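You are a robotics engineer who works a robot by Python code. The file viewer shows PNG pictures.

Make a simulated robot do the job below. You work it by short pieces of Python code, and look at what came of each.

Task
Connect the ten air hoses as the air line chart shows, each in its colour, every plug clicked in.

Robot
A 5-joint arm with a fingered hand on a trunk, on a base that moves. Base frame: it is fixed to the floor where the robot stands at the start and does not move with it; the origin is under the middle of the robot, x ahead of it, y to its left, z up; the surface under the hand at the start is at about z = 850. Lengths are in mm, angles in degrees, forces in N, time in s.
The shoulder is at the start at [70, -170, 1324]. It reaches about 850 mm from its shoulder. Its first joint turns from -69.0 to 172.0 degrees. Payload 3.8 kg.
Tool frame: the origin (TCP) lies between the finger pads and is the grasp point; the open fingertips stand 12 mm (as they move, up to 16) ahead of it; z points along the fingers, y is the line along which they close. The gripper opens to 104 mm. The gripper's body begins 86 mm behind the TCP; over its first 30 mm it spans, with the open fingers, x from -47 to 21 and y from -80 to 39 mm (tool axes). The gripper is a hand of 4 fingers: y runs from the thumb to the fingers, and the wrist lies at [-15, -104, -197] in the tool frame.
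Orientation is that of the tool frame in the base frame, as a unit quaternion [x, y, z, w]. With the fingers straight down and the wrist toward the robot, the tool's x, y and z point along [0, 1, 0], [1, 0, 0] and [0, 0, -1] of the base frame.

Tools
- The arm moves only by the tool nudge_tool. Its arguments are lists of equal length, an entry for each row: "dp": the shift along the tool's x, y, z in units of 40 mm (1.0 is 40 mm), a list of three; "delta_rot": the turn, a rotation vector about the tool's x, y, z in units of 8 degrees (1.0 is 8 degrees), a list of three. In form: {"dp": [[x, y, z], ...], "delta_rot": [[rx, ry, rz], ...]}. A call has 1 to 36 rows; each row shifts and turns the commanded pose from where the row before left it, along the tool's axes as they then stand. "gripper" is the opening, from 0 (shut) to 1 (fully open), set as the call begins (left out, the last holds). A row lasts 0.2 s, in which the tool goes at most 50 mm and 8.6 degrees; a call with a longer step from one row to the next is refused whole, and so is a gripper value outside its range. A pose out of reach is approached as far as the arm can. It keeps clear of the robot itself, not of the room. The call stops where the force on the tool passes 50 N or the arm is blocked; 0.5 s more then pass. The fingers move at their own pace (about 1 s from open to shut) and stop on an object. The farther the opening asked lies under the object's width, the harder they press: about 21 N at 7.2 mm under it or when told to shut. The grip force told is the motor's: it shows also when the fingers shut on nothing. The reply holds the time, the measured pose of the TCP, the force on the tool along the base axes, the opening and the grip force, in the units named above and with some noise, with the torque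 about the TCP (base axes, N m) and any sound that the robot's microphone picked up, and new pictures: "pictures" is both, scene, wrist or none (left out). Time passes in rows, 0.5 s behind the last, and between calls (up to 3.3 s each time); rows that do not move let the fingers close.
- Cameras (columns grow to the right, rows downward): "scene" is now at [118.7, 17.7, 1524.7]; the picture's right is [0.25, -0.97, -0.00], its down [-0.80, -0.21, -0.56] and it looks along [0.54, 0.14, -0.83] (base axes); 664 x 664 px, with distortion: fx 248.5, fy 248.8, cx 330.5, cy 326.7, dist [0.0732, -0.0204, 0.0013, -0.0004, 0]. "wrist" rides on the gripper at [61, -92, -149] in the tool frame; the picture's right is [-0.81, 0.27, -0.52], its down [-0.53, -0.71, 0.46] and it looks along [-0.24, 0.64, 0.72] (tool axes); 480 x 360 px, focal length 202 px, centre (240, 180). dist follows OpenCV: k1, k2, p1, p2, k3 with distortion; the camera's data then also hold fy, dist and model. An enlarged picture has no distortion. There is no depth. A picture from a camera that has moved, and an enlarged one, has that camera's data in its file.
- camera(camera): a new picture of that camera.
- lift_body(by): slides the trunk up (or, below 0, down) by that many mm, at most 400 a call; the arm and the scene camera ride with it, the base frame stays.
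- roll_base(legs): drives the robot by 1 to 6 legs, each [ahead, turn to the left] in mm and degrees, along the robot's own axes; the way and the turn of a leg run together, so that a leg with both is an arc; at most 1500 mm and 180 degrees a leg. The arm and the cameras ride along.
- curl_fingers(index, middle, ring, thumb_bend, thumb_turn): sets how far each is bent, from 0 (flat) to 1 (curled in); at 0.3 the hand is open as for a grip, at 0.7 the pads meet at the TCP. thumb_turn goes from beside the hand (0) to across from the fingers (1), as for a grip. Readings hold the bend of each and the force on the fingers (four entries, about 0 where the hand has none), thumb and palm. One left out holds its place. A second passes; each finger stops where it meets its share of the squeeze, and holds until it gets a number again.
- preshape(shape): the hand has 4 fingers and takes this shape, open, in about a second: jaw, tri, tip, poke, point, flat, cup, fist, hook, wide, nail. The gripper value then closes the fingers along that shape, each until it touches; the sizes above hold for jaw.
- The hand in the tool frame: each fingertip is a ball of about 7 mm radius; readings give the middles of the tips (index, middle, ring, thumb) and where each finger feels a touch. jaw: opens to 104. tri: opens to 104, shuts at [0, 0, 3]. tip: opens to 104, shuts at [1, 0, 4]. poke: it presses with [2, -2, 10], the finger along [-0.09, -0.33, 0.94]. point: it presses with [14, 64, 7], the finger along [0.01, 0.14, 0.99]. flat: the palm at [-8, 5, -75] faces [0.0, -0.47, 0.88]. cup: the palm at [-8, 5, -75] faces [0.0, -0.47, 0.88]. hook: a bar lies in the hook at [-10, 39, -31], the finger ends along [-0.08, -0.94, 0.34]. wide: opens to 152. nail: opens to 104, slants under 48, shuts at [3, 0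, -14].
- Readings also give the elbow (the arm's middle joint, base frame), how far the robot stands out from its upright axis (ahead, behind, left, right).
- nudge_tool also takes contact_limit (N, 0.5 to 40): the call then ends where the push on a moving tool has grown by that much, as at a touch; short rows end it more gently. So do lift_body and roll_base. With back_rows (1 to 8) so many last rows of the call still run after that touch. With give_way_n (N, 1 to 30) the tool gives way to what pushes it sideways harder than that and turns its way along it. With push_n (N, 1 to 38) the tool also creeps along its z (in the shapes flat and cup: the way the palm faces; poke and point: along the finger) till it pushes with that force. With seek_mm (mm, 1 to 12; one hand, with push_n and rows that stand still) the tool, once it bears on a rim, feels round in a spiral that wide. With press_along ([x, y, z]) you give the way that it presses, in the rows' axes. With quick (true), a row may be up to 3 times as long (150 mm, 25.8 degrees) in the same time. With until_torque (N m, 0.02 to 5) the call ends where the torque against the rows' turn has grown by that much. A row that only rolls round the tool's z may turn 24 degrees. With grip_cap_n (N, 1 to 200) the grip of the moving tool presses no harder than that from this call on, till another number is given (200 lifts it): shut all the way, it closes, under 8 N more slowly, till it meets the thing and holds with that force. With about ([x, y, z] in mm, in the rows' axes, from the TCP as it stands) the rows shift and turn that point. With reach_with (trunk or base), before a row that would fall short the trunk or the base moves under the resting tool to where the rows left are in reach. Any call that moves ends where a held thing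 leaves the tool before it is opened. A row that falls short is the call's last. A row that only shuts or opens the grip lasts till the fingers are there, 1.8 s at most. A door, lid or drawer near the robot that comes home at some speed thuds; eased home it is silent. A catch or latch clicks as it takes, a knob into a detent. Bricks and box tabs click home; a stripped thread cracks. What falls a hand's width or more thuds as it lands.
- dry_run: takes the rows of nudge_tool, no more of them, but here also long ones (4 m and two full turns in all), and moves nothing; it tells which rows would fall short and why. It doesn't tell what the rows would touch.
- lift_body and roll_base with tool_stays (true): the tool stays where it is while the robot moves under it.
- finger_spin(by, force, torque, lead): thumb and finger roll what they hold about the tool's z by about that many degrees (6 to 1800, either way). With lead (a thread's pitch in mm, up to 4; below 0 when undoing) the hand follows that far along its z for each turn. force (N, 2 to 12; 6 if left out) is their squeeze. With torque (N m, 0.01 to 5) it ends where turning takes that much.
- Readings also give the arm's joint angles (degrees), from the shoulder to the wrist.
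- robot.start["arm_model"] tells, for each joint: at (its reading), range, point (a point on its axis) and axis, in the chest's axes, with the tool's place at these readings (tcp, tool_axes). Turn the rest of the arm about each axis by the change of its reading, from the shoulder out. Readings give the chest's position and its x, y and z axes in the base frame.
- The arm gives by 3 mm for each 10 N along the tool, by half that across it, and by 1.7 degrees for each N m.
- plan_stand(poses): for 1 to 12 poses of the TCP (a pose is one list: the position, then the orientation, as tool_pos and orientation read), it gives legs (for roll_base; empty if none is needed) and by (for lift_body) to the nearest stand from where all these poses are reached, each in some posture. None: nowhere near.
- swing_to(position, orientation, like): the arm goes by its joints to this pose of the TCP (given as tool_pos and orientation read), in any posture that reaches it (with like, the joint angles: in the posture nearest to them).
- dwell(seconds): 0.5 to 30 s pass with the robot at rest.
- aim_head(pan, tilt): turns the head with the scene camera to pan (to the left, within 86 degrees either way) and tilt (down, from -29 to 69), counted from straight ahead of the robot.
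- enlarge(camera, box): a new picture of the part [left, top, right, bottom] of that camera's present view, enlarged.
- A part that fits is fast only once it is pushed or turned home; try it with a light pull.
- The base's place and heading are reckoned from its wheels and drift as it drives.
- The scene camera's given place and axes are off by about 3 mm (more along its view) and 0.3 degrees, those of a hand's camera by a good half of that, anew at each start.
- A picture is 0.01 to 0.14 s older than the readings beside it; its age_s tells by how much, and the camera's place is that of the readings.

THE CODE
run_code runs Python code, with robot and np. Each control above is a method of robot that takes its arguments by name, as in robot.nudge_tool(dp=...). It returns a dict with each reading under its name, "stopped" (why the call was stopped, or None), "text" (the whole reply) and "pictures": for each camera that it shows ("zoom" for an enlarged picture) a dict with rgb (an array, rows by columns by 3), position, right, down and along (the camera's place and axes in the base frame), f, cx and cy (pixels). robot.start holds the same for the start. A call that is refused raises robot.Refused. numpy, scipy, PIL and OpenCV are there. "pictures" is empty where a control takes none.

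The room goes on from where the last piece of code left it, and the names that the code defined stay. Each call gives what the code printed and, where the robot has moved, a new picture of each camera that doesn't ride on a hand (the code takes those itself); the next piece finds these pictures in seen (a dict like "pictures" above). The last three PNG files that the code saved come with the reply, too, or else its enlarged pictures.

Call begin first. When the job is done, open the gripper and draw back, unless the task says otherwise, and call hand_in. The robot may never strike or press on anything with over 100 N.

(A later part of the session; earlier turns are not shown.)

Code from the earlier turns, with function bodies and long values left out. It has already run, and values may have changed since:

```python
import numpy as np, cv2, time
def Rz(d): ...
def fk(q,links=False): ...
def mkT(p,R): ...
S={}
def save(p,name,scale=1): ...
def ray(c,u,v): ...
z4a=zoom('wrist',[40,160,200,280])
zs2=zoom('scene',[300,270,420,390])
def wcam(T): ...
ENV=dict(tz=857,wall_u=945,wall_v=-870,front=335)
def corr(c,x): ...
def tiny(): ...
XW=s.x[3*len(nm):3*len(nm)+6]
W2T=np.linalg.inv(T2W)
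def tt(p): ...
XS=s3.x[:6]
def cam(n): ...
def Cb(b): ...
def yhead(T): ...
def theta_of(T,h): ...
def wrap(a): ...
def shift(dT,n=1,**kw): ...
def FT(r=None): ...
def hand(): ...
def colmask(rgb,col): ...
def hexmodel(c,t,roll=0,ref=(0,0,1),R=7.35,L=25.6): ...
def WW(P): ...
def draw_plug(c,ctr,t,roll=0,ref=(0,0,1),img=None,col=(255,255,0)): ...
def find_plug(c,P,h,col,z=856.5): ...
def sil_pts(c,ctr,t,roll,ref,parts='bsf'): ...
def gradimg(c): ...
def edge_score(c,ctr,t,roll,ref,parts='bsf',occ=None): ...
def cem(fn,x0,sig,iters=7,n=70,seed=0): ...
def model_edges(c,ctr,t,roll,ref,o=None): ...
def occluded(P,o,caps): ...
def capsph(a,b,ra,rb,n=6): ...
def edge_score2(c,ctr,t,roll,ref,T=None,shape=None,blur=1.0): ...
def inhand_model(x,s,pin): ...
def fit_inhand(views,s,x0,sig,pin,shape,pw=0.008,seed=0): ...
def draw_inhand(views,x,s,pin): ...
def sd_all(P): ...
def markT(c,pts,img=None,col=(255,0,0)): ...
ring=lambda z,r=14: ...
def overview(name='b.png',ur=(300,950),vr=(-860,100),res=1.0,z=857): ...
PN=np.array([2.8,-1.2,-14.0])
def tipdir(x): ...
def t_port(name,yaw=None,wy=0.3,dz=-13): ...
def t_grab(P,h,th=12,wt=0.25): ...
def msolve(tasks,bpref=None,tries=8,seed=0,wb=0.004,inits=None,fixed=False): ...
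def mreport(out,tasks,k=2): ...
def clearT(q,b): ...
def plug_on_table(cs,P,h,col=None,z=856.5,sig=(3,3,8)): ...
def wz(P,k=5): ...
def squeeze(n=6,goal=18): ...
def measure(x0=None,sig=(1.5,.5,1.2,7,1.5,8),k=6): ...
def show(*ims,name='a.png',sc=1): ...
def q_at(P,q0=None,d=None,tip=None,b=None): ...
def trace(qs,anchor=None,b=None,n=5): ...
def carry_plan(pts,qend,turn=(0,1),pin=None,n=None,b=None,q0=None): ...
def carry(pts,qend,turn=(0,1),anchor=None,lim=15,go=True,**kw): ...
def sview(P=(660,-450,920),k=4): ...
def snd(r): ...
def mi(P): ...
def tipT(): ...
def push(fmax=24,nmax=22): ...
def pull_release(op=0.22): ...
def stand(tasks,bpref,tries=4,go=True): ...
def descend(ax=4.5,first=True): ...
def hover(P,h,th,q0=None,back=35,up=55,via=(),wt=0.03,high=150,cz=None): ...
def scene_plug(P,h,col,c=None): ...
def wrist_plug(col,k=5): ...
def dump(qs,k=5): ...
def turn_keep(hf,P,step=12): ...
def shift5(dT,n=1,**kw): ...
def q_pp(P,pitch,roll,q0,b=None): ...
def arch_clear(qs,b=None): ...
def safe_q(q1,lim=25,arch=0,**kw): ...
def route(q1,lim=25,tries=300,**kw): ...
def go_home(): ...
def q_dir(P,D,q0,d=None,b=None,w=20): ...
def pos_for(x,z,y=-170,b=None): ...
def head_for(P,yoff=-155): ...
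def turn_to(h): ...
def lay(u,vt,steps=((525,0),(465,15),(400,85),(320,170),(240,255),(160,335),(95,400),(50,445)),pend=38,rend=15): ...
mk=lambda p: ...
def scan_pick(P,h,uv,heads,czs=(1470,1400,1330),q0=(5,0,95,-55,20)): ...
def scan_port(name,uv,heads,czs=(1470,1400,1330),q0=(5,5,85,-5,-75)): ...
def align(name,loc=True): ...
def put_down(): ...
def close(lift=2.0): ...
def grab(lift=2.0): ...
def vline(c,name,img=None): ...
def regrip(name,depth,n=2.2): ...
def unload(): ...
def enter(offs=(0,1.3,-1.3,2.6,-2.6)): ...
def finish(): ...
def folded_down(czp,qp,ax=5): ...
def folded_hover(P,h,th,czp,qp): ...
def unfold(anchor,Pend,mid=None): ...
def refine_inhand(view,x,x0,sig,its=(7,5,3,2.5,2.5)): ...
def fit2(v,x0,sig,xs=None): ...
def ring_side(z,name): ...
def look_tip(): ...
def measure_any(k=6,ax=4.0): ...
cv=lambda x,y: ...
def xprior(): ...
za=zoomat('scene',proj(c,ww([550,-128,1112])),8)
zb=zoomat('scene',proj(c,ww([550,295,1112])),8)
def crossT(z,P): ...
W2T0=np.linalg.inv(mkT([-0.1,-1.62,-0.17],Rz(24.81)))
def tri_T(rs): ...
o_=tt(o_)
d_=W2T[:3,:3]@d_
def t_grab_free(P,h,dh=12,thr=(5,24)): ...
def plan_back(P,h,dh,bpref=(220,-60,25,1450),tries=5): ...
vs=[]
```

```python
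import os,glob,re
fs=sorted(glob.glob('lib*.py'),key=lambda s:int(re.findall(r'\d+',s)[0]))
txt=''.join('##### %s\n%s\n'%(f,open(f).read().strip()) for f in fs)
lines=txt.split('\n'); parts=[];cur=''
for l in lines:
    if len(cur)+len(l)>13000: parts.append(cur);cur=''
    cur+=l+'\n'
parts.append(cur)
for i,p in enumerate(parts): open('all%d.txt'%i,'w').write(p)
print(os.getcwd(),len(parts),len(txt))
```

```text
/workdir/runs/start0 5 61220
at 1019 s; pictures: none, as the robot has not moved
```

View /workdir/runs/start0/all0.txt

```text
     1	##### lib1.py
     2	import numpy as np, cv2, time
     3	from PIL import Image, ImageDraw
     4	from scipy.spatial.transform import Rotation as Rot
     5	from scipy.optimize import least_squares
     6	np.set_printoptions(precision=2,suppress=True,linewidth=160)
     7	AM=robot.start['arm_model']
     8	JI=[0,1,3,5,6]
     9	Q0=np.array(AM['at'])[JI]; JP=np.array(AM['point'])[JI]; JA=np.array(AM['axis'])[JI]; JA=JA/np.linalg.norm(JA,axis=1)[:,None]
    10	JR=np.array(AM['range'])[JI]
    11	T0=np.eye(4); T0[:3,:3]=Rot.from_matrix(np.array(AM['tool_axes']).T).as_matrix(); T0[:3,3]=AM['tcp']
    12	def rodr(a,th):
    13	    K=np.array([[0,-a[2],a[1]],[a[2],0,-a[0]],[-a[1],a[0],0]]); return np.eye(3)+np.sin(th)*K+(1-np.cos(th))*K@K
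    14	def Rx(d): return rodr([1,0,0],np.radians(d))
    15	def Ry(d): return rodr([0,1,0],np.radians(d))
    16	def Rz(d): return rodr([0,0,1],np.radians(d))
    17	def unit(v): v=np.array(v,float); return v/np.linalg.norm(v)
    18	def fk(q,links=False):
    19	    T=np.eye(4); L=[]
    20	    for i in range(5):
    21	        L.append(T[:3,:3]@JP[i]+T[:3,3])
    22	        R=rodr(JA[i],np.radians(q[i]-Q0[i])); M=np.eye(4); M[:3,:3]=R; M[:3,3]=JP[i]-R@JP[i]; T=T@M
    23	    return (T@T0,L) if links else T@T0
    24	def mkT(p,R):
    25	    T=np.eye(4); T[:3,:3]=R; T[:3,3]=p; return T
    26	S={}
    27	def upd(r):
    28	    if 'tool_pos' in r:
    29	        S['r']=r; S['p']=np.array(r['tool_pos'],float); S['R']=Rot.from_quat(r['orientation']).as_matrix()
    30	        S['q']=np.array(r['joint angles'])[JI]
    31	        S['C']=mkT(r['chest position'],np.array(r['chest axes']).T)
    32	    return r
    33	def brief(r=None):
    34	    r=r or S['r']
    35	    print('t',r['time_s'],'p',r['tool_pos'],'q',np.array(r['joint angles'])[JI],'F',r['force'],'w',r['width'],'ff',r['finger_force'],'base',r['robot x, y, heading'],'cz',r['chest position'][2],'stop',r['stopped'])
    36	    ex=[l for l in r['text'].split('\n') if l.split(':')[0] not in ('time_s','tool_pos','orientation','force','ft_torque','width','finger_force','shape','bend','finger forces','fingertips','joint angles','elbow','trunk travel left (down, up)','robot x, y, heading','stands out','chest position','chest axes','head pan, tilt')]
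    37	    if ex: print('   >>',' | '.join(ex))
    38	def save(p,name,scale=1):
    39	    a=p['rgb'] if isinstance(p,dict) else p
    40	    im=Image.fromarray(a)
    41	    if scale!=1: im=im.resize((int(im.width*scale),int(im.height*scale)),Image.BICUBIC)
    42	    im.save(name)
    43	def ray(c,u,v):
    44	    x=(u-c['cx'])/c['f']; y=(v-c['cy'])/c.get('fy',c['f'])
    45	    if 'dist' in c:
    46	        x,y=cv2.undistortPoints(np.array([[[x,y]]],float),np.eye(3),np.array(c['dist'],float))[0,0]
    47	    d=x*np.array(c['right'])+y*np.array(c['down'])+np.array(c['along']); return np.array(c['position'],float),d/np.linalg.norm(d)
    48	def onz(c,u,v,z):
    49	    o,d=ray(c,u,v); return o+d*(z-o[2])/d[2]
    50	def proj(c,P):
    51	    P=np.array(P,float); d=P-np.array(c['position']); z=d@np.array(c['along']); x=d@np.array(c['right'])/z; y=d@np.array(c['down'])/z
    52	    if 'dist' in c:
    53	        k1,k2,p1,p2,k3=c['dist']; r2=x*x+y*y; g=1+k1*r2+k2*r2*r2+k3*r2**3
    54	        x,y=x*g+2*p1*x*y+p2*(r2+2*x*x), y*g+p1*(r2+2*y*y)+2*p2*x*y
    55	    return np.stack([c['cx']+c['f']*x, c['cy']+c.get('fy',c['f'])*y],-1)
    56	def tri(obs):
    57	    A=np.zeros((3,3)); b=np.zeros(3); rs=[ray(*o) for o in obs]
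    58	    for o,d in rs:
    59	        M=np.eye(3)-np.outer(d,d); A+=M; b+=M@o
    60	    P=np.linalg.solve(A,b); return P,np.array([np.linalg.norm(np.cross(P-o,d)) for o,d in rs])
    61	def cam(n): return robot.camera(camera=n)['pictures'][n]
    62	def zoom(n,box): return robot.enlarge(camera=n,box=[int(b) for b in box])['pictures']['zoom']
    63	##### lib2.py
    64	def curT(): return mkT(S['p'],S['R'])
    65	def rows_from(Ts,T=None):
    66	    T=curT() if T is None else T
    67	    dp=[];dr=[]
    68	    for U in Ts:
    69	        dp.append((T[:3,:3].T@(U[:3,3]-T[:3,3])/40).tolist())
    70	        dr.append((np.degrees(Rot.from_matrix(T[:3,:3].T@U[:3,:3]).as_rotvec())/8).tolist()); T=U
    71	    return dp,dr
    72	def ik(T,C=None,q0=None,wr=3.0,wmask=None):
    73	    C=S['C'] if C is None else C
    74	    q0=S['q'] if q0 is None else q0
    75	    def f(q):
    76	        U=C@fk(q); e=np.degrees(Rot.from_matrix(U[:3,:3]@T[:3,:3].T).as_rotvec())
    77	        if wmask is not None: e=e*wmask
    78	        return np.r_[U[:3,3]-T[:3,3], wr*e]
    79	    s=least_squares(f,np.clip(q0,JR[:,0]+.01,JR[:,1]-.01),bounds=(JR[:,0],JR[:,1]))
    80	    U=C@fk(s.x)
    81	    return s.x,np.linalg.norm(U[:3,3]-T[:3,3]),np.degrees(Rot.from_matrix(U[:3,:3]@T[:3,:3].T).as_rotvec())
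    82	def qpath(q1,step=30,rstep=6):
    83	    q0=S['q']; C=S['C']
    84	    n=1
    85	    while True:
    86	        Ts=[C@fk(q0+(q1-q0)*i/n) for i in range(n+1)]
    87	        ok=all(np.linalg.norm(a[:3,3]-b[:3,3])<=step and np.degrees(Rot.from_matrix(a[:3,:3].T@b[:3,:3]).magnitude())<=rstep for a,b in zip(Ts,Ts[1:]))
    88	        if ok: return Ts
    89	        n+=1
    90	def move_q(q1,step=30,rstep=6,**kw):
    91	    Ts=qpath(np.array(q1,float),step,rstep)
    92	    dp,dr=rows_from(Ts[1:],Ts[0])
    93	    for i in range(0,len(dp),36):
    94	        r=upd(robot.nudge_tool(dp=dp[i:i+36],delta_rot=dr[i:i+36],**kw))
    95	        if r['stopped']: break
    96	    return r
    97	##### lib3.py
    98	from scipy import ndimage as ndi
    99	AT=24.7
   100	def tt(p): return Rz(-AT)@np.array(p,float)
   101	def ww(p): return Rz(AT)@np.array(p,float)
   102	def rings(c,minarea=60):
   103	    a=cv2.GaussianBlur(c['rgb'].astype(np.float32),(0,0),0.8); R,G,B=a[...,0],a[...,1],a[...,2]
   104	    bl=(B-R)/(B+R+20)
   105	    m=(bl>0.27)&(B>80)&((G-R)>0.25*(B-R))
   106	    lab,n=ndi.label(m); out=[]
   107	    for i,sl in enumerate(ndi.find_objects(lab)):
   108	        mm=lab[sl]==i+1
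   109	        if mm.sum()<minarea: continue
   110	        if sl[0].start==0 or sl[1].start==0 or sl[0].stop==m.shape[0] or sl[1].stop==m.shape[1]: continue
   111	        f=ndi.binary_fill_holes(mm); h=f&~mm
   112	        hl,hn=ndi.label(h)
   113	        if hn==0: continue
   114	        k=np.argmax(ndi.sum(h,hl,range(1,hn+1)))+1; h=hl==k
   115	        ra=h.sum()/f.sum()
   116	        if not 0.08<ra<0.45: continue
   117	        g=a[sl].mean(2); hd=ndi.binary_dilation(h,iterations=1)
   118	        lo=np.percentile(g[h],10); hi=np.median(g[mm])
   119	        if hi-lo<25: continue
   120	        w=np.clip(((hi+lo)/2+8-g)/16,0,1)*hd
   121	        if w.sum()<3: continue
   122	        yy,xx=np.mgrid[sl]; u=(w*xx).sum()/w.sum(); v=(w*yy).sum()/w.sum()
   123	        uo,vo=xx[f].mean(),yy[f].mean()
   124	        if np.hypot(u-uo,v-vo)>0.18*np.sqrt(f.sum()): continue
   125	        out.append((u+.5,v+.5,f.sum(),w.sum(),uo+.5,vo+.5))
   126	    return np.array(out).reshape(-1,6)
   127	def zoomat(n,uv,k):
   128	    W,H=(480,360) if n=='wrist' else (664,664)
   129	    w=W/k; h=H/k
   130	    l=np.clip(uv[0]-w/2,0,W-w); t=np.clip(uv[1]-h/2,0,H-h)
   131	    return zoom(n,[round(l),round(t),round(l)+round(w),round(t)+round(h)])
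   132	def mark(c,pts,col=(255,0,0),r=4,img=None,sc=1):
   133	    im=np.ascontiguousarray(c['rgb'].copy() if img is None else img)
   134	    for p in np.array(pts).reshape(-1,2):
   135	        if np.all(np.abs(p)<5000): cv2.drawMarker(im,(int(round(p[0]*sc-.5)),int(round(p[1]*sc-.5))),col,cv2.MARKER_CROSS,2*r,1)
   136	    return im
   137	##### lib4.py
   138	ENV=dict(tz=857,wall_u=945,wall_v=-870,front=335)
   139	def sd_box(P,lo,hi):
   140	    lo=np.array(lo,float);hi=np.array(hi,float)
   141	    q=np.abs(P-(lo+hi)/2)-(hi-lo)/2
   142	    return np.linalg.norm(np.maximum(q,0),axis=-1)+np.minimum(q.max(-1),0)
   143	CHB=np.array([385.,862]); CHT=np.array([556.,1106]); CHV=[-132,290]
   144	def sd_chart(P):
   145	    e=CHT-CHB; L=np.linalg.norm(e); e=e/L; n=np.array([e[1],-e[0]])
   146	    d=P[:,[0,2]]-CHB
   147	    Q=np.c_[d@e,P[:,1],d@n]
   148	    return np.minimum(sd_box(Q,[0,CHV[0],-3],[L,CHV[1],10]),sd_box(P,[385,CHV[0],850],[595,CHV[1],870]))
   149	def sd_all(P):
   150	    return dict(table=sd_box(P,[ENV['front'],-900,800],[1000,2500,ENV['tz']]),blocks=np.minimum(sd_box(P,[610,-665,850],[705,95,917]),sd_box(P,[700,-665,850],[760,-420,917])),chart=sd_chart(P),wall=np.minimum(ENV['wall_u']-P[:,0],P[:,1]-ENV['wall_v']))
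   151	# hand spheres in the tool frame (tip shape, nearly shut)
   152	HS=np.array([[0,35,-15,11],[3,48,-35,12],[5,40,-60,14],[0,-33,-12,11],[0,-48,-35,14],[0,-52,-60,19],[0,-50,-85,22],
   153	 [-12,22,-32,11],[-30,22,-36,11],[-32,35,-55,14],[-12,38,-55,14],[-28,10,-85,22],[2,10,-85,22],[-13,-25,-105,36],[-14,-55,-135,38],[-15,-80,-165,40],[61,-98,-160,24],[35,-98,-165,18]],float)
   154	def body_pts(q,C):
   155	    T,L=fk(q,True); T=C@T; L=[C[:3,:3]@l+C[:3,3] for l in L]
   156	    sh,el,wr=L[1],L[2],L[3]
   157	    pts=[np.r_[sh+(el-sh)*s,62] for s in np.linspace(0.2,1,6)]+[np.r_[el+(wr-el)*s,50] for s in np.linspace(.15,1,7)]
   158	    H=np.c_[HS[:,:3]@T[:3,:3].T+T[:3,3],HS[:,3]]
   159	    return np.array(pts),H,T
   160	def clear(q,C=None):
   161	    C=S['C'] if C is None else C
   162	    A,H,T=body_pts(q,C); out={}
   163	    for nm,B in (('arm',A),('hand',H)):
   164	        P=B[:,:3]@W2T[:3,:3].T+W2T[:3,3]
   165	        for k,v in sd_all(P).items(): out[nm+'-'+k]=float((v-B[:,3]).min())
   166	    return out
   167	def minclear(qs,C=None):
   168	    cs=[clear(q,C) for q in qs]
   169	    return {k:round(min(c[k] for c in cs)) for k in cs[0] if min(c[k] for c in cs)<120}
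   170	def qline(q0,q1,n=15): return [q0+(np.array(q1)-q0)*s for s in np.linspace(0,1,n)]
   171	##### lib5.py
   172	HS=np.array([[0,22,-8,8],[6,30,-35,9],[10,30,-60,9],[13,29,-83,11],[0,-28,-16,10],[3,-33,-40,12],[5,-31,-65,17],[7,-30,-90,17],
   173	 [-11,33,-30,9],[-10,5,-28,8],[-28,33,-35,9],[-27,4,-33,8.5],[-29,32,-60,9],[-29,29,-80,12],[-25,5,-88,20],[3,5,-95,20],[-13,-25,-105,33],[-14,-55,-130,37],[-15,-80,-165,40],[63,-98,-157,19],[35,-100,-160,12]],float)
   174	CHB=np.array([390.,853]); CHT=np.array([553.,1116]); CHV=[-129,297]
   175	ENV['tz']=852
   176	def sd_all(P):
   177	    return dict(table=sd_box(P,[ENV['front'],-900,770],[1000,2500,ENV['tz']]),blocks=np.minimum(sd_box(P,[612,-662,850],[705,75,909]),sd_box(P,[700,-662,850],[760,-430,900])),chart=sd_chart(P),wall=np.minimum(ENV['wall_u']-P[:,0],P[:,1]-ENV['wall_v']))
   178	def Cb(b): return mkT([b[0],b[1],b[3]],Rz(b[2]))
   179	def base_now():
   180	    M=W2T@S['C']; return np.array([M[0,3],M[1,3],np.degrees(np.arctan2(M[1,0],M[0,0])),M[2,3]])
   181	COL=np.array([[-15,135],[-15,-135],[-250,125],[-250,-125]],float)
   182	CHEST=np.array([[x,y,z] for x in (60,205) for y in (-140,0,140) for z in (-290,-150)],float)
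   183	def base_clear(b):
   184	    R=Rz(b[2]); col=COL@R[:2,:2].T+b[:2]
   185	    ch=CHEST@R.T+[b[0],b[1],b[3]]
   186	    return dict(col=ENV['front']-col[:,0].max(), wall=b[1]-ENV['wall_v']-320, legs=min(np.hypot(b[0]-max(b[0],345),b[1]-270),np.hypot(b[0]-max(b[0],345),b[1]+800))-275,
   187	      other=np.hypot(max(b[0]+475,0),max(b[1]+268,0))-310, chest=min(sd_chart(ch).min(),(ch[:,2]-ENV['tz']-100).min()))
   188	def clearT(q,b):
   189	    A,H,T=body_pts(q,Cb(b)); out={}
   190	    B=np.vstack([A,H]); n=len(A)
   191	    for k,v in sd_all(B[:,:3]).items():
   192	        v=v-B[:,3]; out['arm-'+k]=float(v[:n].min()); out['hand-'+k]=float(v[n:].min())
   193	    M=np.linalg.inv(Cb(b)); L=B[7:,:3]@M[:3,:3].T+M[:3,3]
   194	    out['self']=float((sd_box(L,[-250,-130,-300],[200,130,60])-B[7:,3]).min())
   195	    return out,T
   196	def clear(q,C=None):
   197	    return clearT(q,base_now() if C is None else C)[0]
   198	PIN=np.array([0,0,3.5])
   199	WANT={'arm-table':40,'arm-blocks':60,'arm-chart':45,'arm-wall':50,'hand-table':3,'hand-blocks':6,'hand-chart':35,'hand-wall':25,'self':20}
   200	BW=dict(col=50,wall=60,legs=60,other=80,chest=60)
   201	def dvec(s,th): return np.array([s*np.cos(np.radians(th)),0,np.sin(np.radians(th))])
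   202	def solve(task,b0=None,free=(1,1,1,1),q0=None,tries=12,seed=0,bpref=None,wb=0.003):
   203	    """task(T)-> residuals (mm-like), table frame. returns list of (cost,b,q)"""
   204	    rg=np.random.default_rng(seed); free=np.array(free,bool); out=[]
   205	    blo=np.array([-200,-520,-100,1150.]); bhi=np.array([380,200,120,1480.])
   206	    b0=base_now() if b0 is None else np.array(b0,float); bpref=b0 if bpref is None else np.array(bpref,float)
   207	    lo=np.r_[JR[:,0],blo[free]]; hi=np.r_[JR[:,1],bhi[free]]
   208	    QLO=np.array([-55,-18,18,-108,-160]); QHI=np.array([150,100,136,108,160])
   209	    def un(x):
   210	        b=b0.copy(); b[free]=x[5:]; return x[:5],b
   211	    def f(x):
   212	        q,b=un(x); c,T=clearT(q,b); bc=base_clear(b)
   213	        return np.r_[task(T)*3,[max(0,WANT[k]-c[k])*.3 for k in WANT],[max(0,BW[k]-bc[k])*.5 for k in BW],np.maximum(0,QLO-q),np.maximum(0,q-QHI),(b-bpref)*wb*np.array([1,1,4,.5])]
   214	    for i in range(tries):
   215	        if i==0: x=np.r_[S['q'] if q0 is None else q0,b0[free]]
   216	        else: x=np.r_[rg.uniform(0,80),rg.uniform(-15,50),rg.uniform(30,120),rg.uniform(-100,0),rg.uniform(-120,120),rg.uniform(blo,bhi)[free]]
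   217	        s=least_squares(f,np.clip(x,lo+.01,hi-.01),bounds=(lo,hi),x_scale=np.r_[np.ones(5),np.array([8,8,1,8])[free]],max_nfev=60)
   218	        q,b=un(s.x); out.append((s.cost,b,q))
   219	    return sorted(out,key=lambda o:o[0])
   220	def t_ins(P,d,pin=PIN,yaw=None,wy=0.3):
   221	    def task(T):
   222	        e=np.r_[T[:3,:3]@pin+T[:3,3]-P,57*(T[:3,:3]@d-[0,0,-1])]
   223	        if yaw is not None: e=np.r_[e,wy*((yhead(T)-yaw+180)%360-180)]
   224	        return e
   225	    return task
   226	def yhead(T): return np.degrees(np.arctan2(T[1,1],T[0,1]))
   227	def report(o,task=None):
   228	    c,T=clearT(o[2],o[1]); bc=base_clear(o[1])
   229	    print('cost %.1f'%o[0],'b',o[1].round(0),'q',o[2].round(0),'yh %.0f'%yhead(T),'err %.1f'%(np.linalg.norm(task(T)) if task else 0),{k:round(v) for k,v in c.items() if v<WANT[k]+15},{k:round(v) for k,v in bc.items() if v<BW[k]+5})
   230	##### lib6.py
   231	def hv(h): return np.array([np.cos(np.radians(h)),np.sin(np.radians(h)),0])
   232	def theta_of(T,h): return np.degrees(np.arcsin(T[:3,2]@hv(h)))
   233	def t_pick(P,h,s,th=None,wt=0.3,pin=PIN):
   234	    y=hv(h-90*s)
   235	    def task(T):
   236	        e=np.r_[T[:3,:3]@pin+T[:3,3]-P,57*(T[:3,1]-y)]
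   237	
```

View /workdir/runs/start0/all1.txt

```text
     1	        if th is not None: e=np.r_[e,wt*(np.degrees(np.arctan2(T[:3,2]@hv(h),-T[2,2]))-th)]
     2	        return e
     3	    return task
     4	def ikt(task,q0=None,b=None):
     5	    C=(W2T@S['C']) if b is None else Cb(b)
     6	    q0=S['q'] if q0 is None else q0
     7	    s=least_squares(lambda q:task(C@fk(q)),np.clip(q0,JR[:,0]+.01,JR[:,1]-.01),bounds=(JR[:,0],JR[:,1]))
     8	    return s.x,np.linalg.norm(s.fun)
     9	def TT(): return W2T@curT()
    10	def minclear(qs,b=None,lim=100):
    11	    cs=[clear(q,b) for q in qs]
    12	    return {k:round(min(c[k] for c in cs)) for k in cs[0] if min(c[k] for c in cs)<lim}
    13	##### lib7.py
    14	def wrap(a): return (a+180)%360-180
    15	def base_clear(b):
    16	    R=Rz(b[2]); col=COL@R[:2,:2].T+b[:2]
    17	    ch=CHEST@R.T+[b[0],b[1],b[3]]
    18	    return dict(col=ENV['front']-col[:,0].max(), wall=b[1]-ENV['wall_v']-320, legs=min(np.hypot(b[0]-max(b[0],345),b[1]-270),np.hypot(b[0]-max(b[0],345),b[1]+800))-275,
    19	      other=np.hypot(max(b[0]+475,0),max(b[1]+268,0))-310, chest=min(sd_chart(ch).min(),sd_box(ch,[ENV['front'],-900,770],[1000,2500,900]).min()))
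    20	def legs_for(b0,pts,hf,dirs):
    21	    legs=[]; p=np.array(b0[:2]); h=b0[2]
    22	    for P,sg in zip(pts,dirs):
    23	        d=np.array(P)-p; L=np.linalg.norm(d)
    24	        if L<4: continue
    25	        a=np.degrees(np.arctan2(d[1]*sg,d[0]*sg)); t=wrap(a-h)
    26	        if abs(t)>0.2: legs.append([0,t])
    27	        legs.append([sg*L,0]); h=h+t; p=np.array(P)
    28	    t=wrap(hf-h)
    29	    if abs(t)>0.2: legs.append([0,t])
    30	    return legs
    31	def sim_legs(b0,legs):
    32	    b=np.array(b0,float); out=[b.copy()]
    33	    for L,t in legs:
    34	        n=int(max(abs(L)/40,abs(t)/6))+1
    35	        for i in range(n):
    36	            b[2]+=t/n/2; b[:2]+=hv(b[2])[:2]*L/n; b[2]+=t/n/2; out.append(b.copy())
    37	    return out
    38	def legs_ok(b0,legs,q,am=50):
    39	    m=1e9
    40	    for b in sim_legs(b0,legs):
    41	        bc=base_clear(b); m=min(m,min(bc[k]-BW[k]*0.7 for k in bc))
    42	        if m<0: return m
    43	        c=clearT(q,b)[0]; m=min(m,min(v for k,v in c.items() if k!='self')-am)
    44	        if m<0: return m
    45	    return m
    46	def plan_base(bt,q=None,b0=None,am=50):
    47	    b0=base_now() if b0 is None else b0; q=S['q'] if q is None else q
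    48	    c=[legs_for(b0,[bt[:2]],bt[2],[s]) for s in (1,-1)]
    49	    for u in range(-350,200,50):
    50	        for v in range(-500,250,50):
    51	            for d in ((-1,1),(1,-1)): c.append(legs_for(b0,[(u,v),bt[:2]],bt[2],d))
    52	    c.sort(key=lambda l:sum(abs(a)*0.15+abs(t)+5 for a,t in l))
    53	    for l in c[:250]:
    54	        if legs_ok(b0,l,q,am)>=0: return l
    55	    return None
    56	FREE=set(PT)
    57	def setT2W(M):
    58	    global T2W,W2T,PW
    59	    T2W=M; W2T=np.linalg.inv(M); PW=PWs()
    60	def fit_frame(obs,prior=(10,10,1.0,1.0),verbose=True):
    61	    c0=np.array([660,-350,911.])
    62	    def M(x): return T2W@mkT(c0+[x[0],x[1],x[2]],Rz(x[3]))@mkT(-c0,np.eye(3))
    63	    def f(x):
    64	        m=M(x); out=[]
    65	        for c,n,u,v in obs:
    66	            o,d=ray(c,u,v); out.append(np.cross(m[:3,:3]@PT[n]+m[:3,3]-o,d)/0.3)
    67	        return np.r_[np.concatenate(out),x/np.array(prior)]
    68	    s=least_squares(f,np.zeros(4),loss='soft_l1')
    69	    if verbose: print('frame: n',len(obs),'shift',s.x,'rms %.2f'%(s.fun[:-4].std()*.3))
    70	    setT2W(M(s.x)); return s.x
    71	def loc_scene(aim=True,tol=18):
    72	    c=look(ww([660,-350,911])) if aim else cam('scene'); obs=[]
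    73	    for ctr in ('B1','2S'):
    74	        z=zoomat('scene',proj(c,PW[ctr]),5)
    75	        obs+=[(z,)+m for m in match(z,{k:PW[k] for k in FREE},tol)]
    76	    if len(obs)>=1: fit_frame(obs,prior=(10,10,0.2,0.7))
    77	    else: print('no rings seen')
    78	    return c
    79	def loc_wrist(names=None,tol=12,k=3):
    80	    names=list(FREE) if names is None else names
    81	    obs=[]
    82	    for z in wrist_shots(names,k=k): obs+=[(z,)+m for m in match(z,{n:PW[n] for n in names},tol)]
    83	    if len(obs)>=1: fit_frame(obs,prior=(5,5,0.3,0.3))
    84	    else: print('no rings seen')
    85	    return obs
    86	def set_cz(z,**kw):
    87	    d=z-S['C'][2,3]
    88	    if abs(d)>2: return upd(robot.lift_body(by=float(d),**kw))
    89	def go_base(bt,am=50):
    90	    l=plan_base(bt,am=am)
    91	    if l is None: raise RuntimeError('no base path')
    92	    print('legs',np.round(l,0).tolist())
    93	    if l:
    94	        r=upd(robot.roll_base(legs=[[float(a),float(t)] for a,t in l]))
    95	        if r['stopped']: brief(); raise RuntimeError('base stopped')
    96	    print('base',base_now())
    97	def safe_q(q1,lim=25,**kw):
    98	    m=minclear(qline(S['q'],q1,20)); 
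    99	    if any(v<lim for k,v in m.items() if k!='self') or m.get('self',99)<0: raise RuntimeError('path not clear %s'%m)
   100	    r=move_q(q1,**kw)
   101	    if r['stopped']: brief(); raise RuntimeError('arm stopped')
   102	    return r
   103	QH=np.array([15,5,125,-85,0.])
   104	##### lib8.py
   105	def qfit(): return ik(curT())[0]
   106	def pinT(pin=PIN): T=TT(); return T[:3,:3]@pin+T[:3,3]
   107	def run_qs(qs,q0,**kw):
   108	    C=S['C']; Ts=[C@fk(q) for q in qs]
   109	    dp,dr=rows_from(Ts,C@fk(q0))
   110	    for i in range(0,len(dp),36):
   111	        r=upd(robot.nudge_tool(dp=dp[i:i+36],delta_rot=dr[i:i+36],**kw))
   112	        if r['stopped']: break
   113	    return r
   114	def lin(mk,P1,pin=PIN,step=12,chk=True,tol=3,**kw):
   115	    """move the point pin straight to P1 (table frame); mk(P) gives the task"""
   116	    q0=qfit(); T=W2T@S['C']@fk(q0); P0=pinT(pin); off=T[:3,:3]@pin+T[:3,3]-P0
   117	    P1=np.array(P1,float); n=max(1,int(np.ceil(np.linalg.norm(P1-P0)/step)))
   118	    qs=[]; q=q0
   119	    qs0,_=ikt(mk(P0+off),q0); dq0=q0-qs0
   120	    qe,_=ikt(mk(P1+off),q0)
   121	    n=max(n,int(np.ceil(np.abs(dq0).max()/2.5)),int(np.ceil(np.abs(qe-q0).max()/4)))
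   122	    q=qs0
   123	    for i in range(1,n+1):
   124	        q,e=ikt(mk(P0+off+(P1-P0)*i/n),q); qs.append(q+dq0*(1-i/n))
   125	        if e>tol: raise RuntimeError('ik err %.1f at %d/%d %s'%(e,i,n,q))
   126	    if chk:
   127	        m=minclear(qs)
   128	        if any(v<(12 if ('chart' in k or 'wall' in k or 'arm' in k) else -4) for k,v in m.items() if k!='self'): raise RuntimeError('not clear %s'%m)
   129	    return run_qs(qs,q0,**kw)
   130	def still(n=2,**kw): return upd(robot.nudge_tool(dp=[[0,0,0]]*n,delta_rot=[[0,0,0]]*n,**kw))
   131	def shift(dT,n=1,**kw):
   132	    d=TT()[:3,:3].T@np.array(dT,float)/40/n
   133	    return upd(robot.nudge_tool(dp=[d.tolist()]*n,delta_rot=[[0,0,0]]*n,**kw))
   134	def FT(r=None):
   135	    r=r or S['r']; return W2T[:3,:3]@np.array(r.get('mean force',r['force']),float)
   136	def hand():
   137	    r=S['r']; print('w',r['width'],'ff',r['finger_force'],'fF',r['finger forces'],'tips',r['fingertips'][0],r['fingertips'][3])
   138	##### lib9.py
   139	def colmask(rgb,col):
   140	    a=cv2.GaussianBlur(rgb.astype(np.float32),(0,0),1.0); R,G,B=a[...,0],a[...,1],a[...,2]
   141	    if col=='blue': return ((B-G)>0.33*B)&(B>50)
   142	    if col=='orange': return ((R-B)>0.35*R)&(R>70)
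   143	    g=a.mean(2); ref=np.percentile(g,60)
   144	    return (g<0.56*ref)&((B-G)<0.3*B+4)&((R-B)<12)
   145	ANG=np.radians(np.arange(0,360,10)); DIRS=np.c_[np.cos(ANG),np.sin(ANG)]
   146	def hexmodel(c,t,roll=0,ref=(0,0,1),R=7.35,L=25.6):
   147	    t=unit(t); n=unit(np.cross(t,ref)); up=np.cross(n,t)
   148	    V=np.array([R*(np.cos(np.radians(roll+60*k))*n+np.sin(np.radians(roll+60*k))*up) for k in range(6)])
   149	    return np.vstack([c+t*L/2+V,c-t*L/2+V])
   150	def WW(P): return np.array(P)@T2W[:3,:3].T+T2W[:3,3]
   151	def draw_plug(c,ctr,t,roll=0,ref=(0,0,1),img=None,col=(255,255,0)):
   152	    im=np.ascontiguousarray(c['rgb'].copy() if img is None else img); t=unit(t)
   153	    V=proj(c,WW(hexmodel(ctr,t,roll,ref)))-.5
   154	    f=lambda p:(int(p[0]*16),int(p[1]*16))
   155	    cv2.polylines(im,[(cv2.convexHull(V.astype(np.float32))*16).astype(np.int32)],True,col,1,cv2.LINE_AA,4)
   156	    o=tt(c['position']); n=unit(np.cross(t,ctr-o))
   157	    for seg in ([(13,3),(24,3),(26,1.8),(26,-1.8),(24,-3),(13,-3)],[(-13,5),(-23,3),(-23,-3),(-13,-5)]):
   158	        U=proj(c,WW([ctr+t*a+n*b for a,b in seg]))-.5
   159	        cv2.polylines(im,[(U*16).astype(np.int32)],False,(255,0,255),1,cv2.LINE_AA,4)
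   160	    return im
   161	def find_plug(c,P,h,col,z=856.5):
   162	    m=colmask(c['rgb'],col); px=c['f']/np.linalg.norm(ww(P)-c['position'])
   163	    k=max(3,int(px*6.5)|1); m=cv2.morphologyEx(m.astype(np.uint8),cv2.MORPH_OPEN,cv2.getStructuringElement(cv2.MORPH_ELLIPSE,(k,k)))>0
   164	    m0=colmask(c['rgb'],col); m=ndi.binary_dilation(m,iterations=max(1,int(px*1.5)))&m0
   165	    lab,n=ndi.label(m); uv=proj(c,ww(P)); best=None
   166	    for i in range(1,n+1):
   167	        yy,xx=np.nonzero(lab==i); A=len(xx)/px/px
   168	        if not 120<A<900: continue
   169	        d=np.hypot(xx.mean()-uv[0],yy.mean()-uv[1])/px
   170	        if best is None or d<best[0]: best=(d,xx,yy)
   171	    if best is None: return None
   172	    pts=np.c_[best[1],best[2]]+.5; sup=(pts@DIRS.T).max(0)+.4
   173	    P1=tt(onz(c,*pts.mean(0),ww([P[0],P[1],z])[2]))
   174	    def f(x): return ((proj(c,WW(hexmodel(np.array([x[0],x[1],z]),hv(x[2]),x[3])))@DIRS.T).max(0)-sup)/px
   175	    s=min((least_squares(lambda x:np.r_[f(x),x[3]*0.05],[P1[0],P1[1],h+dh,0],loss='soft_l1',f_scale=0.3) for dh in (-30,0,30)),key=lambda s:s.cost)
   176	    return np.array([s.x[0],s.x[1],z]),h+((s.x[2]-h+90)%180-90),s.x[3],s.fun.std()
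   177	##### lib10.py
   178	def sil_pts(c,ctr,t,roll,ref,parts='bsf'):
   179	    """3D points on the outline and a second point along the outline (table frame)"""
   180	    t=unit(t); o=tt(c['position']); n=unit(np.cross(t,ctr-o)); out=[]
   181	    V=hexmodel(ctr,t,roll,ref); uv=proj(c,WW(V)).astype(np.float32)
   182	    idx=cv2.convexHull(uv,returnPoints=False)[:,0]
   183	    if 'b' in parts:
   184	      for a,b in zip(idx,np.roll(idx,-1)):
   185	        L=np.linalg.norm(V[a]-V[b]); m=max(2,int(L/1.2))
   186	        for s in np.linspace(.1,.9,m):
   187	            p=V[a]+(V[b]-V[a])*s
   188	            if L<20 and abs((p-ctr)@n)<5.2: continue
   189	            out.append((p,p+(V[b]-V[a])*.01))
   190	    def seg(a,b,m):
   191	        A=ctr+t*a[0]+n*a[1]; B=ctr+t*b[0]+n*b[1]
   192	        for s in np.linspace(0,1,m): out.append((A+(B-A)*s,A+(B-A)*(s+.01)))
   193	    for sg in (1,-1):
   194	        if 's' in parts: seg((17,2.95*sg),(23,2.95*sg),7)
   195	        if 'f' in parts: seg((-15,4.55*sg),(-21.5,3.3*sg),6)
   196	    return np.array(out)
   197	def gradimg(c):
   198	    if 'G' not in c:
   199	        a=cv2.GaussianBlur(c['rgb'].astype(np.float32),(0,0),1.0); a=np.log(a+15)
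   200	        c['G']=(cv2.Sobel(a,cv2.CV_32F,1,0,ksize=3)/8,cv2.Sobel(a,cv2.CV_32F,0,1,ksize=3)/8)
   201	    return c['G']
   202	def edge_score(c,ctr,t,roll,ref,parts='bsf',occ=None):
   203	    Q=sil_pts(c,ctr,t,roll,ref,parts); A=proj(c,WW(Q[:,0])); B=proj(c,WW(Q[:,1])); d=B-A; d/=np.linalg.norm(d,axis=1)[:,None]+1e-9
   204	    Gx,Gy=gradimg(c); mx=(A[:,0]-.5).astype(np.float32)[None]; my=(A[:,1]-.5).astype(np.float32)[None]
   205	    gx=cv2.remap(Gx,mx,my,cv2.INTER_LINEAR)[0]; gy=cv2.remap(Gy,mx,my,cv2.INTER_LINEAR)[0]
   206	    gn=np.linalg.norm(gx*d[:,1:2]-gy*d[:,0:1],axis=1); gt=np.linalg.norm(gx*d[:,0:1]+gy*d[:,1:2],axis=1)
   207	    g=np.maximum(gn-gt,0)
   208	    return (g/(g+0.12)).mean()
   209	def cem(fn,x0,sig,iters=7,n=70,seed=0):
   210	    rg=np.random.default_rng(seed); x=np.array(x0,float); sig=np.array(sig,float); bx,bs=x,fn(x)
   211	    for i in range(iters):
   212	        X=x+rg.normal(size=(n*(3 if i==0 else 1),len(x)))*sig; X[0]=bx; s=np.array([fn(v) for v in X]); o=np.argsort(-s)[:7]
   213	        bx,bs=X[o[0]],s[o[0]]; x=X[o].mean(0); sig=0.7*X[o].std(0)+0.25*sig
   214	    return bx,bs
   215	def plug_on_table(cs,P,h,col,z=856.5):
   216	    fp=find_plug(cs[0],P,h,col,z)
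   217	    x0=[fp[0][0],fp[0][1],fp[1]] if fp else [P[0],P[1],h]
   218	    fn=lambda x:np.mean([edge_score(c,np.array([x[0],x[1],z]),hv(x[2]),0,(0,0,1)) for c in cs])
   219	    x,s=cem(fn,x0,[1.2,1.2,3])
   220	    return np.array([x[0],x[1],z]),x[2],s
   221	##### lib11.py
   222	def model_edges(c,ctr,t,roll,ref,o=None):
   223	    """outline points (table frame) and tangents"""
   224	    t=unit(t); o=tt(c['position']) if o is None else o; w=unit(ctr-o); n=unit(np.cross(t,w))
   225	    V=hexmodel(ctr,t,roll,ref); uv=proj(c,WW(V)).astype(np.float32)
   226	    idx=cv2.convexHull(uv,returnPoints=False)[:,0]; P=[];D=[];W=[]
   227	    for a,b in zip(idx,np.roll(idx,-1)):
   228	        e=V[b]-V[a]; L=np.linalg.norm(e); m=max(2,int(L/1.0)); p=V[a]+np.linspace(.08,.92,m)[:,None]*e
   229	        if L<20: p=p[np.abs((p-ctr)@n)>(3.3 if (V[a]-ctr)@t>0 else 5.2)]
   230	        P.append(p); D.append(np.tile(e/L,(len(p),1))); W.append(np.full(len(p),1.0 if L>20 else 1.5))
   231	    def seg(a,b,m,wt=1.0):
   232	        A=ctr+t*a[0]+n*a[1]; B=ctr+t*b[0]+n*b[1]
   233	        P.append(A+np.linspace(0,1,m)[:,None]*(B-A)); D.append(np.tile(unit(B-A),(m,1))); W.append(np.full(m,wt))
   234	    for sg in (1,-1):
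   235	        seg((15.5,2.95*sg),(23,2.95*sg),8,1.5); seg((-15,4.55*sg),(-21.5,3.3*sg),6)
   236	    k=abs(t@w); e=25.8+2.0*k/np.sqrt(1-k*k+1e-6)
   237	    seg((e,-1),(e,1),3,1.5)
   238	    return np.vstack(P),np.vstack(D),np.concatenate(W)
   239	def occluded(P,o,caps):
   240	    m=np.zeros(len(P),bool); d=P-o; L=np.linalg.norm(d,axis=1); d=d/L[:,None]
   241	    for cpt in caps:
   242	        v=cpt[:3]-o; s=d@v; m|=(s<L-2)&((v@v-s*s)<cpt[3]**2)
   243	    return m
   244	def capsph(a,b,ra,rb,n=6): return [np.r_[np.array(a)+(np.array(b)-np.array(a))*s,ra+(rb-ra)*s] for s in np.linspace(0,1,n)]
   245	OCC={'nail':np.array(capsph((3,-14,-14),(1,-38,-19),8.5,9.5)+capsph((1,-38,-19),(3,-41,-52),10,12)+capsph((4,-38,-58),(7,-30,-100),15,17)+capsph((3,12,-14),(3,31,-15),7,8)),
   246	     'tip':np.array(capsph((0,-12,3),(0,-26,-17),8.5,9.5)+capsph((0,-26,-17),(3,-32,-48),10,12)+capsph((4,-30,-58),(7,-30,-100),16,17)+capsph((0,12,4),(2,21,-9),7,8))}
   247	def edge_score2(c,ctr,t,roll,ref,T=None,shape=None,blur=1.0):
   248	    o=tt(c['position']); P,D,W=model_edges(c,ctr,t,roll,ref,o); tot=W.sum()
   249	    if T is not None:
   250	        caps=OCC[shape].copy(); caps[:,:3]=caps[:,:3]@T[:3,:3].T+T[:3,3]; k=~occluded(P,o,caps); base=W[~k].sum()*0.3; P,D,W=P[k],D[k],W[k]
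   251	
```

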